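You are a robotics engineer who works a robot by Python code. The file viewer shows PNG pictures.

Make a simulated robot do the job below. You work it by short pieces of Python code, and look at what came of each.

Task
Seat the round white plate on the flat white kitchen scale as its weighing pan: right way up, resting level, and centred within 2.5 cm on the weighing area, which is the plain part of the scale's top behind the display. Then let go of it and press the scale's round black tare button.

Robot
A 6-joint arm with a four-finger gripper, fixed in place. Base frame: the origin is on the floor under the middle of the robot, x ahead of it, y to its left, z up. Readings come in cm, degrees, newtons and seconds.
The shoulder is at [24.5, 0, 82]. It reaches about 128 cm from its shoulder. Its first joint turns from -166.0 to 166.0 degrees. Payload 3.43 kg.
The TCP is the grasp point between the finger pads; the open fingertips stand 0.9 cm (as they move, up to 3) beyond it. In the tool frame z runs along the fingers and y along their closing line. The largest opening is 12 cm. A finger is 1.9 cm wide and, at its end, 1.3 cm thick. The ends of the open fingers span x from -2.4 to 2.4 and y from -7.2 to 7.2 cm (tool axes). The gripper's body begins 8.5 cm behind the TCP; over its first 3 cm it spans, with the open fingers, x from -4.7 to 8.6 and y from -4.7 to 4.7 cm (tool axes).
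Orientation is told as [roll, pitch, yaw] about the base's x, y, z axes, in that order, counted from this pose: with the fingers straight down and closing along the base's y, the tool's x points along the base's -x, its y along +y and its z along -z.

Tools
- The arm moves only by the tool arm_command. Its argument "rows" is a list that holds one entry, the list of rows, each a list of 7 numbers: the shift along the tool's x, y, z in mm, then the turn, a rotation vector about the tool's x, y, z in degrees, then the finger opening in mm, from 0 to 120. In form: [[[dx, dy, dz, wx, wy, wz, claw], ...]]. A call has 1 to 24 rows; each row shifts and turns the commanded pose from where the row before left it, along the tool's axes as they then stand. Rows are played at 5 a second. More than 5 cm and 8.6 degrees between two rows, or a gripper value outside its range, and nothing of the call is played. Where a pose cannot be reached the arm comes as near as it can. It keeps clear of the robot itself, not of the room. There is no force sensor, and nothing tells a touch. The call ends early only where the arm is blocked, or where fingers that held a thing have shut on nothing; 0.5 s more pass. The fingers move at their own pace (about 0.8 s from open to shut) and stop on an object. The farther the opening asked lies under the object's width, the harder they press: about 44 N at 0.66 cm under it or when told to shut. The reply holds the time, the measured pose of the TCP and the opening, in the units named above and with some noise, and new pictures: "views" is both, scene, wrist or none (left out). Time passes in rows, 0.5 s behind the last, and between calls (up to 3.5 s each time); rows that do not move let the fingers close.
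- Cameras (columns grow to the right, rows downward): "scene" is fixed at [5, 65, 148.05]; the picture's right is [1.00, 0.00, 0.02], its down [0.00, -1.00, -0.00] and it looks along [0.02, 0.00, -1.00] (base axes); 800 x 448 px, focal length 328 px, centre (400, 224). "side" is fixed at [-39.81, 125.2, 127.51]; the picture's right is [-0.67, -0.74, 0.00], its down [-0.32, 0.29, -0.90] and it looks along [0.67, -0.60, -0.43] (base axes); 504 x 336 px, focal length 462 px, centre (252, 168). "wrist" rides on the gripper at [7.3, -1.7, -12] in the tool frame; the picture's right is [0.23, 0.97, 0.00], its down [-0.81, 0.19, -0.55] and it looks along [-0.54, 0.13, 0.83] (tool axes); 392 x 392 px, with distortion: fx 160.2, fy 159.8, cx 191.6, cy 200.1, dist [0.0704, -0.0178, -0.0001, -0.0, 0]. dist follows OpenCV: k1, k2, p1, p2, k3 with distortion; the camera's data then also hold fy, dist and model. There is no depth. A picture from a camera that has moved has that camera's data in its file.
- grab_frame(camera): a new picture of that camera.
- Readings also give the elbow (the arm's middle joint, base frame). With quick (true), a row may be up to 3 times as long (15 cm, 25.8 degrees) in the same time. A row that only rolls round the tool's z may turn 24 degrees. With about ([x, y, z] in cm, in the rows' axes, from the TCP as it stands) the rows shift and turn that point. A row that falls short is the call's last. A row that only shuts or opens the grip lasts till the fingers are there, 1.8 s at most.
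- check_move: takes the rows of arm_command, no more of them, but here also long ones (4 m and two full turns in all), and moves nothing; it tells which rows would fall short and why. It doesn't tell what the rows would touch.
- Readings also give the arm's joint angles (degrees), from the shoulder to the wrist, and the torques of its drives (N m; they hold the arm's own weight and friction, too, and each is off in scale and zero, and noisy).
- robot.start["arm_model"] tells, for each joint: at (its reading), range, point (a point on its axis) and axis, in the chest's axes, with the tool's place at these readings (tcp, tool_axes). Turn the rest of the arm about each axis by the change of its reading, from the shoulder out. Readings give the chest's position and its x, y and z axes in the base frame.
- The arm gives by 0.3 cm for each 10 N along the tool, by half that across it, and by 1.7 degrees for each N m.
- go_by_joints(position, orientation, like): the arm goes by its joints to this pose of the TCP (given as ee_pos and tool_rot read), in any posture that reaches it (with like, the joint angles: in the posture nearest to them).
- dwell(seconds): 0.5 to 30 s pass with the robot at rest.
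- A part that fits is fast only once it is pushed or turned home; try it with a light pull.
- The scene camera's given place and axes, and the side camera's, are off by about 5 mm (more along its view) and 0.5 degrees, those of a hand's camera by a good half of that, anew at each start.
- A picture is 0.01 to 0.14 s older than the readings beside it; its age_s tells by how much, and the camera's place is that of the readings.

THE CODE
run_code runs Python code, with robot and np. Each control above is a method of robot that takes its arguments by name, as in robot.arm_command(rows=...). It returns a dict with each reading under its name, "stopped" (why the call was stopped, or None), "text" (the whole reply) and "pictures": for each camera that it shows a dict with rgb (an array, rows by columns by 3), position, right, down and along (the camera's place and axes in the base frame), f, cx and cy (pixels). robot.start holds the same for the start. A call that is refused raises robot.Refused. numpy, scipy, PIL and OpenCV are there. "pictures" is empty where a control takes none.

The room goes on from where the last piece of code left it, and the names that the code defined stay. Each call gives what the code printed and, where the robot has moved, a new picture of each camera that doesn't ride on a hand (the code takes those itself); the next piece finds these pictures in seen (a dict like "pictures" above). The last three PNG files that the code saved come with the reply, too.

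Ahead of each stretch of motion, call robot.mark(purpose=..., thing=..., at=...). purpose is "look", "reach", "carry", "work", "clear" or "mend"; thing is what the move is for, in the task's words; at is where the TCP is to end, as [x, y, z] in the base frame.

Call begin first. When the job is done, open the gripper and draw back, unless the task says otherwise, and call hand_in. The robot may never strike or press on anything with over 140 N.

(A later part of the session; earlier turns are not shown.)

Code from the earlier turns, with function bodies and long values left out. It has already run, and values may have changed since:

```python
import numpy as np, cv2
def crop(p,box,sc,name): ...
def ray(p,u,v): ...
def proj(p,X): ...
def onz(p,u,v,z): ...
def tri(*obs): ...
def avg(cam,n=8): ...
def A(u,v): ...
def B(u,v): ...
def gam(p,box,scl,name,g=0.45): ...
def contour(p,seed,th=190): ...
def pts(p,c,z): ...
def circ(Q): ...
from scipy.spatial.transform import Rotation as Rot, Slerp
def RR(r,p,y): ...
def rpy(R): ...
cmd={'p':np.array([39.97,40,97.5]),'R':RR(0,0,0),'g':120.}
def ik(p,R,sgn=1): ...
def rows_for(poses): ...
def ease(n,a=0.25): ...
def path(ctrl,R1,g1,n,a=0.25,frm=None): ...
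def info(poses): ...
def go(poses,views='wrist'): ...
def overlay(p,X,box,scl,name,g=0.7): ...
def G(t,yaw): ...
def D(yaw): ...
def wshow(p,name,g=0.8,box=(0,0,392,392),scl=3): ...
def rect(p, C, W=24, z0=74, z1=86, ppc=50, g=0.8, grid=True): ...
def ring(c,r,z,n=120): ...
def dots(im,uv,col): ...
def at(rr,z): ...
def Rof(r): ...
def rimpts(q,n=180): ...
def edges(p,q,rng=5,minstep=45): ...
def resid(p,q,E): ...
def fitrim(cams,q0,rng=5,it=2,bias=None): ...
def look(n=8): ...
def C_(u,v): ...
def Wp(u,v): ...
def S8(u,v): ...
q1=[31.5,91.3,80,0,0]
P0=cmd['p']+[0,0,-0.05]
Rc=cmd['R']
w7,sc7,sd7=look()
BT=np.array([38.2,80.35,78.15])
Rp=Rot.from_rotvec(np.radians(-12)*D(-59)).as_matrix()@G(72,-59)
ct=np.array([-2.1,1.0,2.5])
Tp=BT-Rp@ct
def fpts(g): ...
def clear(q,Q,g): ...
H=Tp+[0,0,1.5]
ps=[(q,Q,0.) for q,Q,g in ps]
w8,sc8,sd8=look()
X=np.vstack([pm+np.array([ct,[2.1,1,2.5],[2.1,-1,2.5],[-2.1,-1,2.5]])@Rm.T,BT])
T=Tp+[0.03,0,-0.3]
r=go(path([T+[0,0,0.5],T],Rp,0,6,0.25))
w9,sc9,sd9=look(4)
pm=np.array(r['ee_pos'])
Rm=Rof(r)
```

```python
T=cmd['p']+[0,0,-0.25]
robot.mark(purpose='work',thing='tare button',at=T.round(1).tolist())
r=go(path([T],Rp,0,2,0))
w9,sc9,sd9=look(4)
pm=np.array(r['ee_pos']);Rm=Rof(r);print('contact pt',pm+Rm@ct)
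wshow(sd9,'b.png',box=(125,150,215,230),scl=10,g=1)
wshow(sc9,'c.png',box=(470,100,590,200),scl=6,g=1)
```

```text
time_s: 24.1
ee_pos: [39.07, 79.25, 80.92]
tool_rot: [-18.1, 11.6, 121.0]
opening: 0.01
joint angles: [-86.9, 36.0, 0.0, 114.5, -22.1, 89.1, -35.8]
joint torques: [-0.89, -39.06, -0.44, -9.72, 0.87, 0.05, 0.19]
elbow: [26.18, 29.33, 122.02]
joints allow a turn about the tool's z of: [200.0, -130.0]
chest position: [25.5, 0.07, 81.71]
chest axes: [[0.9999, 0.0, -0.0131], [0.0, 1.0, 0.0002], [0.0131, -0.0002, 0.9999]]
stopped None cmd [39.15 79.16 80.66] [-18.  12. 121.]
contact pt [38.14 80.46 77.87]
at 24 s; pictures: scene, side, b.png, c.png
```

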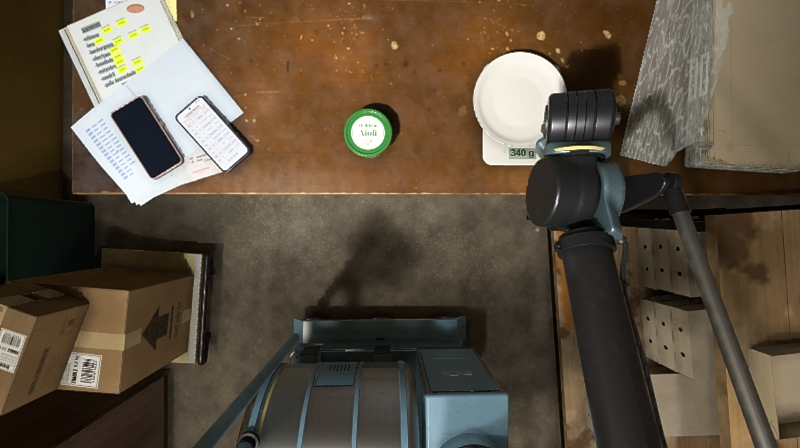

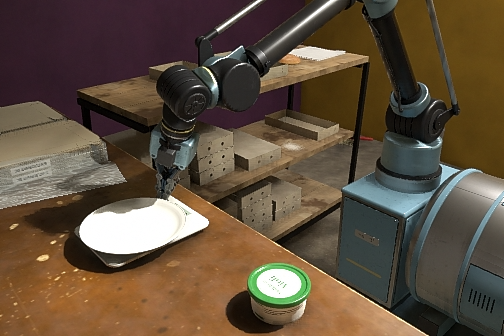

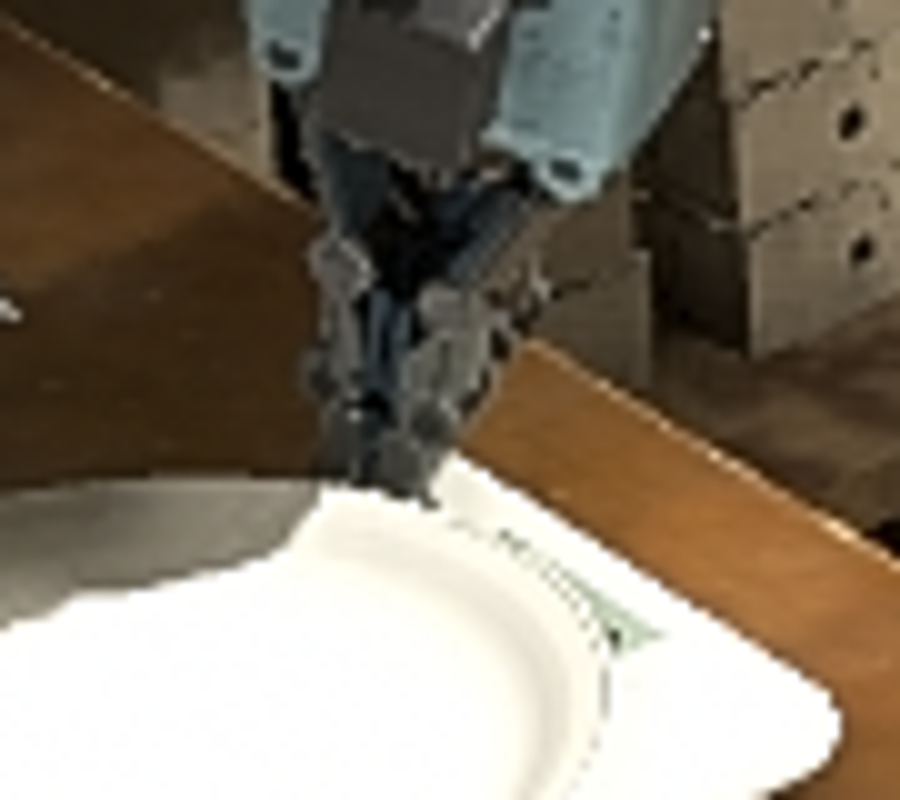

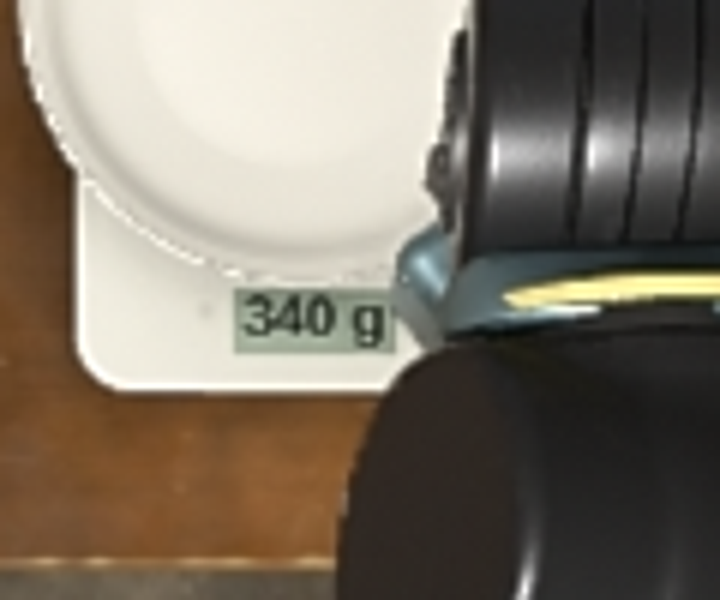

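```python
T=cmd['p']+[0,0,2.3]
robot.mark(purpose='clear',thing='tare button',at=T.round(1).tolist())
r=go(path([T],Rp,0,4,0.3))
w9,sc9,sd9=look(4)
wshow(sd9,'b.png',box=(125,150,215,230),scl=10,g=1)
wshow(sc9,'c.png',box=(470,100,590,200),scl=6,g=1)
```

```text
time_s: 25.2
ee_pos: [39.19, 79.17, 83.04]
tool_rot: [-17.9, 11.9, 121.2]
opening: 0.01
joint angles: [-86.8, 35.1, 0.0, 112.3, -22.1, 89.3, -36.0]
joint torques: [-0.05, -42.49, -0.46, -14.92, -0.83, -0.3, 0.21]
elbow: [25.97, 28.77, 122.75]
joints allow a turn about the tool's z of: [210.0, -130.0]
chest position: [25.51, 0.09, 81.71]
chest axes: [[0.9999, 0.0, -0.0132], [0.0, 1.0, -0.0001], [0.0132, 0.0001, 0.9999]]
stopped None cmd [39.15 79.16 82.96] [-18.  12. 121.]
at 25 s; pictures: scene, side, b.png, c.png
```

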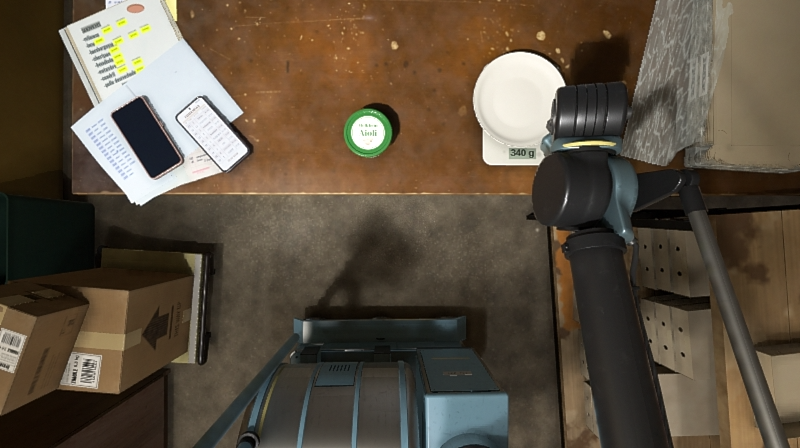

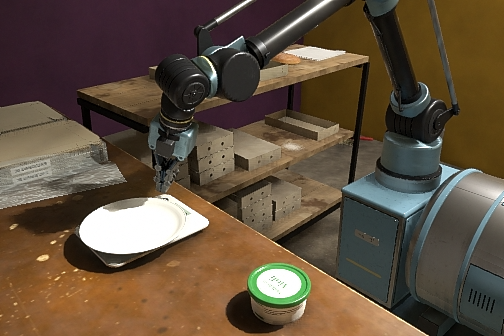

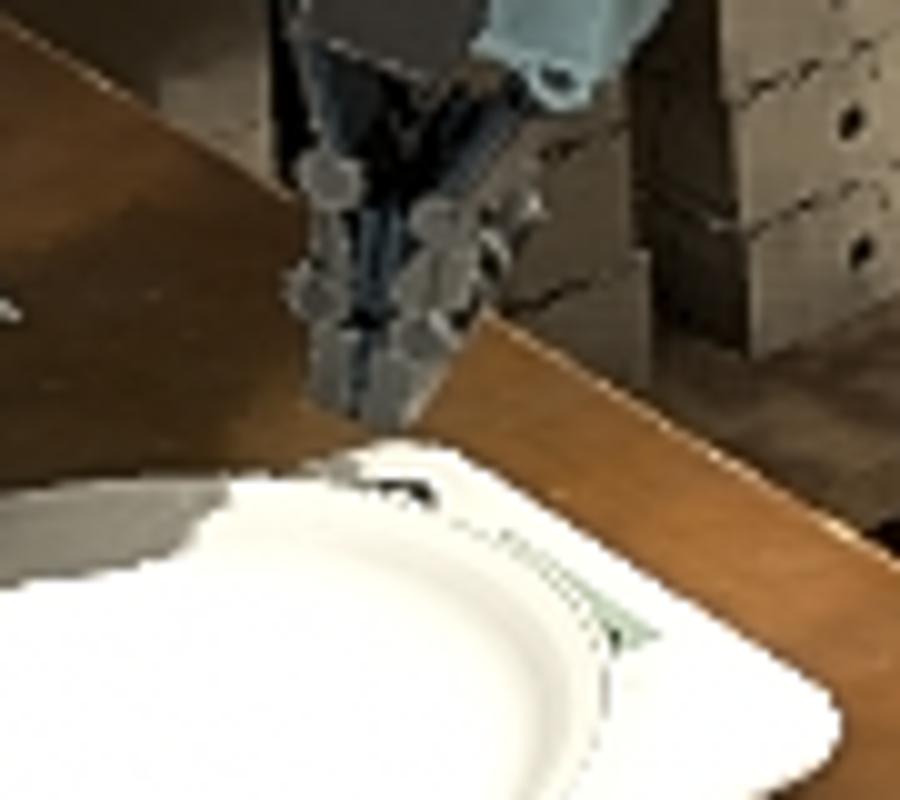

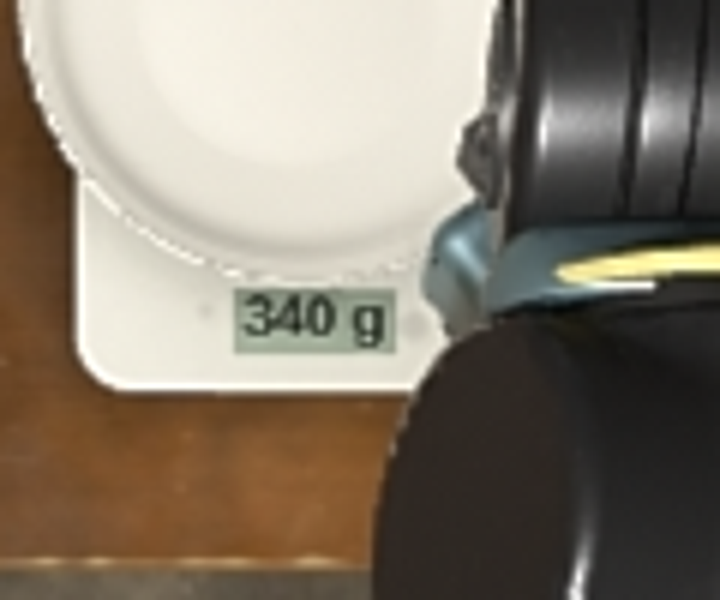

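```python
r=robot.dwell(seconds=1.5);print(r['text'])
w9,sc9,sd9=look(6)
wshow(sc9,'c.png',box=(470,100,590,200),scl=6,g=1)
wshow(w9,'a.png')
```

```text
time_s: 26.7
ee_pos: [39.19, 79.18, 83.01]
tool_rot: [-17.9, 11.9, 121.2]
opening: 0.01
joint angles: [-86.8, 35.1, 0.0, 112.3, -22.1, 89.2, -36.0]
joint torques: [0.31, -42.22, -0.46, -15.34, -0.71, -0.24, 0.15]
elbow: [25.97, 28.77, 122.75]
chest position: [25.51, 0.09, 81.71]
chest axes: [[0.9999, 0.0, -0.0132], [0.0, 1.0, -0.0001], [0.0132, 0.0001, 0.9999]]
at 27 s; pictures: scene, side, c.png, a.png
```

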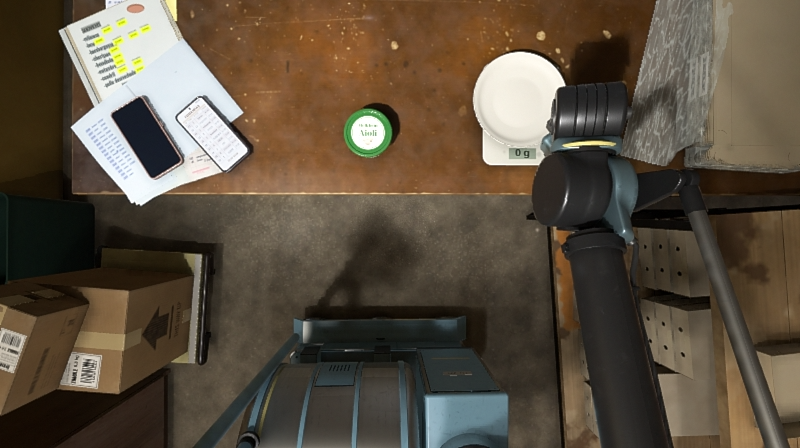

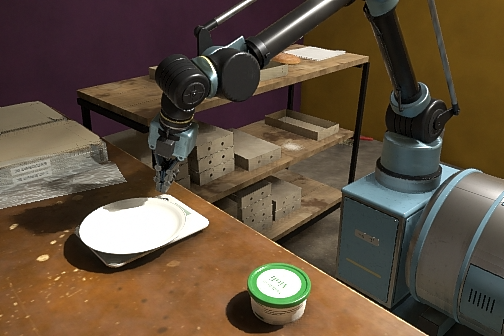

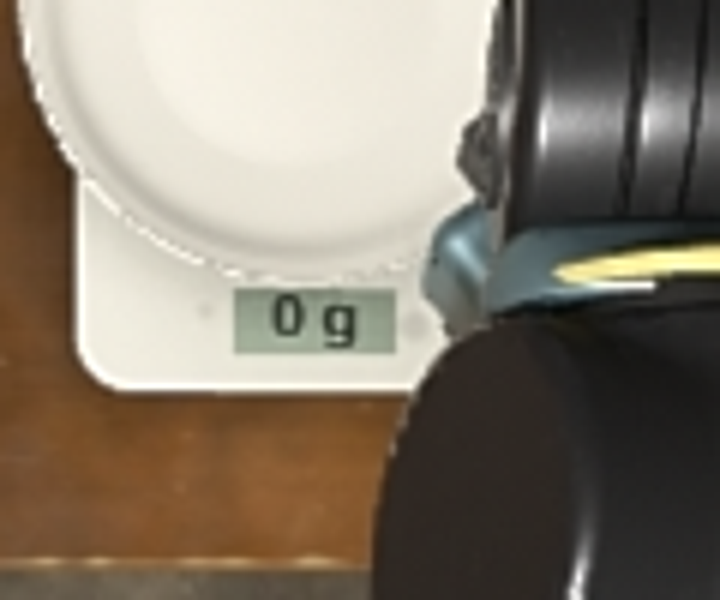

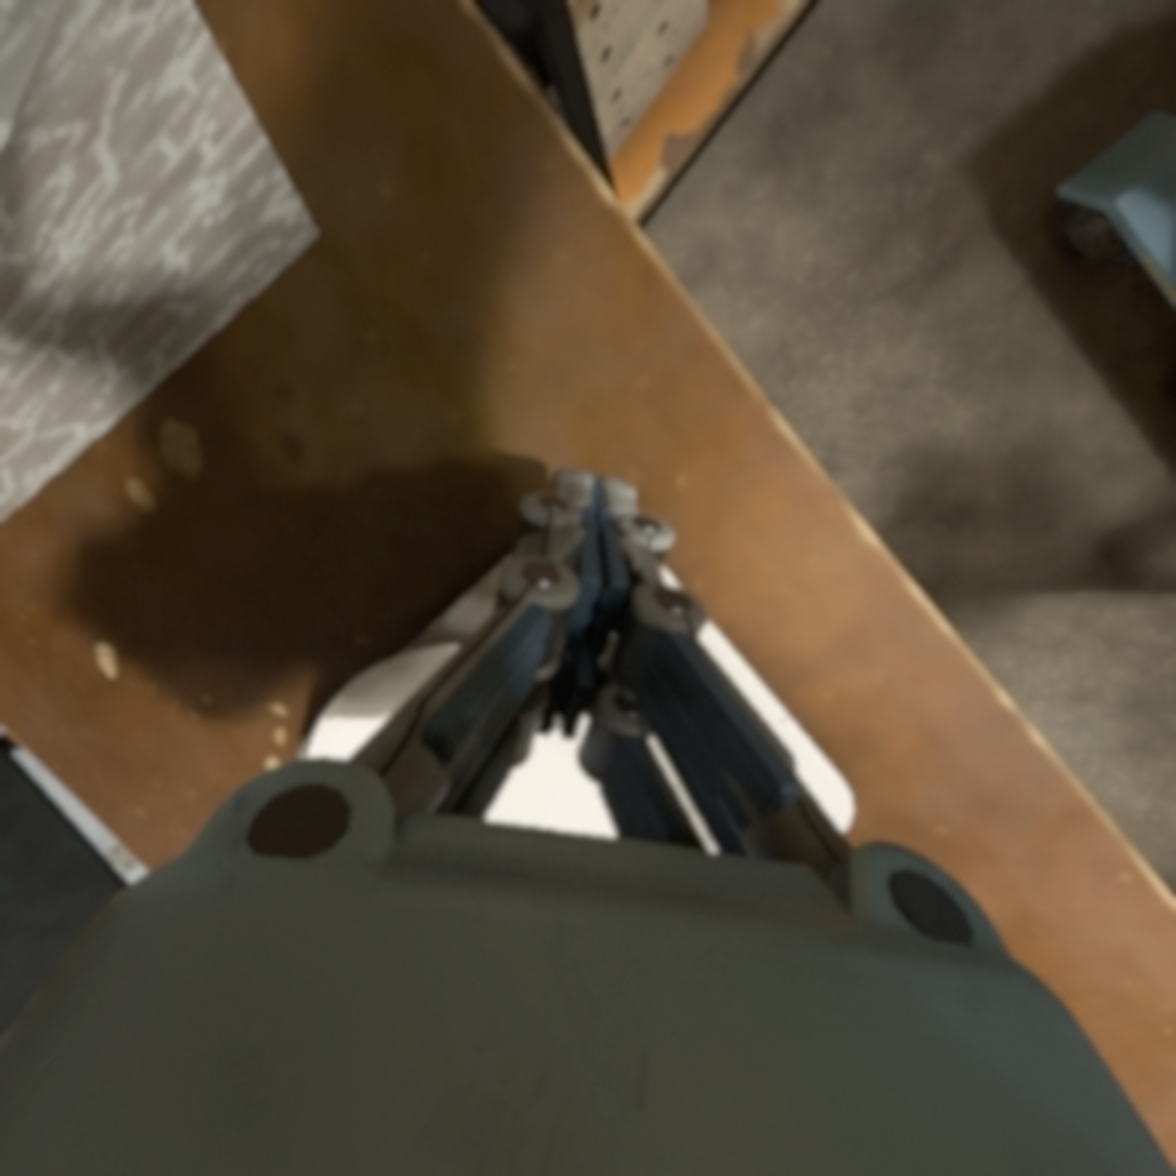

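```python
T=np.array([39.5,66,97.])
robot.mark(purpose='clear',thing='tare button',at=T.tolist())
ps=path([cmd['p']+[0,-2,8],T],Rp,120,9,0.3)
ps=[(q,Q,float(g)) for (q,Q,_),g in zip(ps,[0,0,15,40,65,90,110,120,120])]
r=go(ps)
w9,sc9,sd9=look(4)
q=fitrim([sc9,sd9],q1,it=3,rng=3);print(q, 'offset',q[0][:2]-[32.55,90.7])
overlay(sc9,np.vstack([rimpts(q[0],40),q[0][:3],[32.55,90.7,q[0][2]]]),(455,35,585,180),6,'c.png',1)
```

```text
time_s: 28.9
ee_pos: [39.14, 65.96, 96.96]
tool_rot: [-17.7, 11.8, 121.3]
opening: 11.97
joint angles: [-86.1, 15.5, 0.0, 103.0, -21.9, 89.1, -36.8]
joint torques: [-0.07, -30.06, -0.29, -16.16, -0.79, -0.18, 0.23]
elbow: [25.39, 13.13, 130.04]
joints allow a turn about the tool's z of: [210.0, -130.0]
chest position: [25.51, 0.09, 81.71]
chest axes: [[0.9999, 0.0, -0.0132], [0.0, 1.0, 0.0], [0.0132, 0.0, 0.9999]]
stopped None cmd [39.5 66.  97. ] [-18.  12. 121.]
(array([31.49, 91.23, 80.04, -0.86, -0.04]), [119, 129], np.float64(0.38)) offset [-1.06  0.53]
at 29 s; pictures: scene, side, c.png
```

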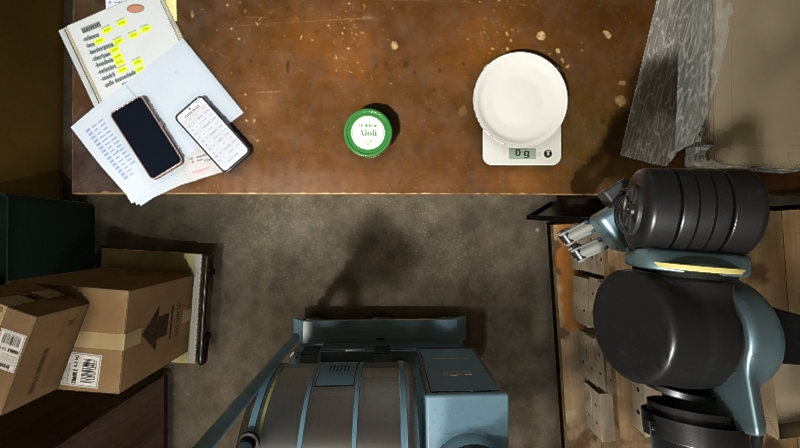

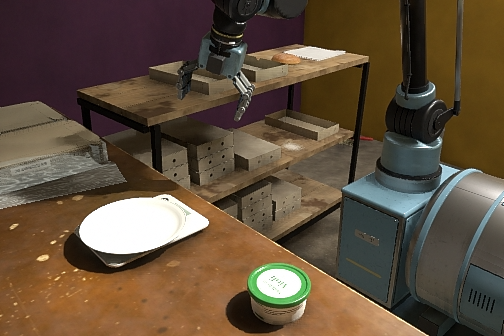

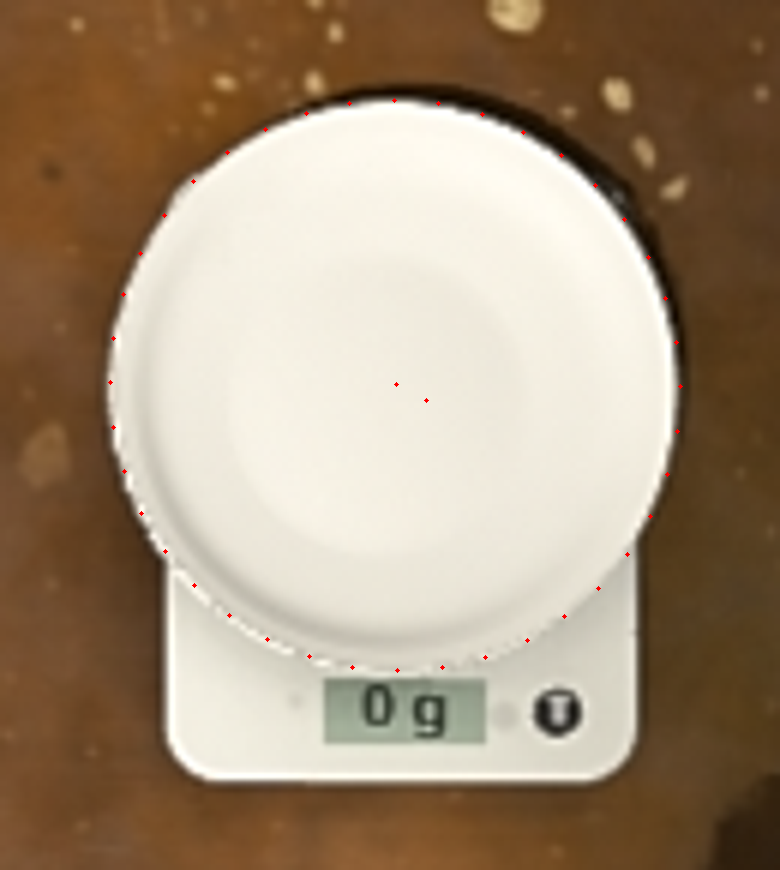

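Request:
hand_in()

```text
Handed in.
```

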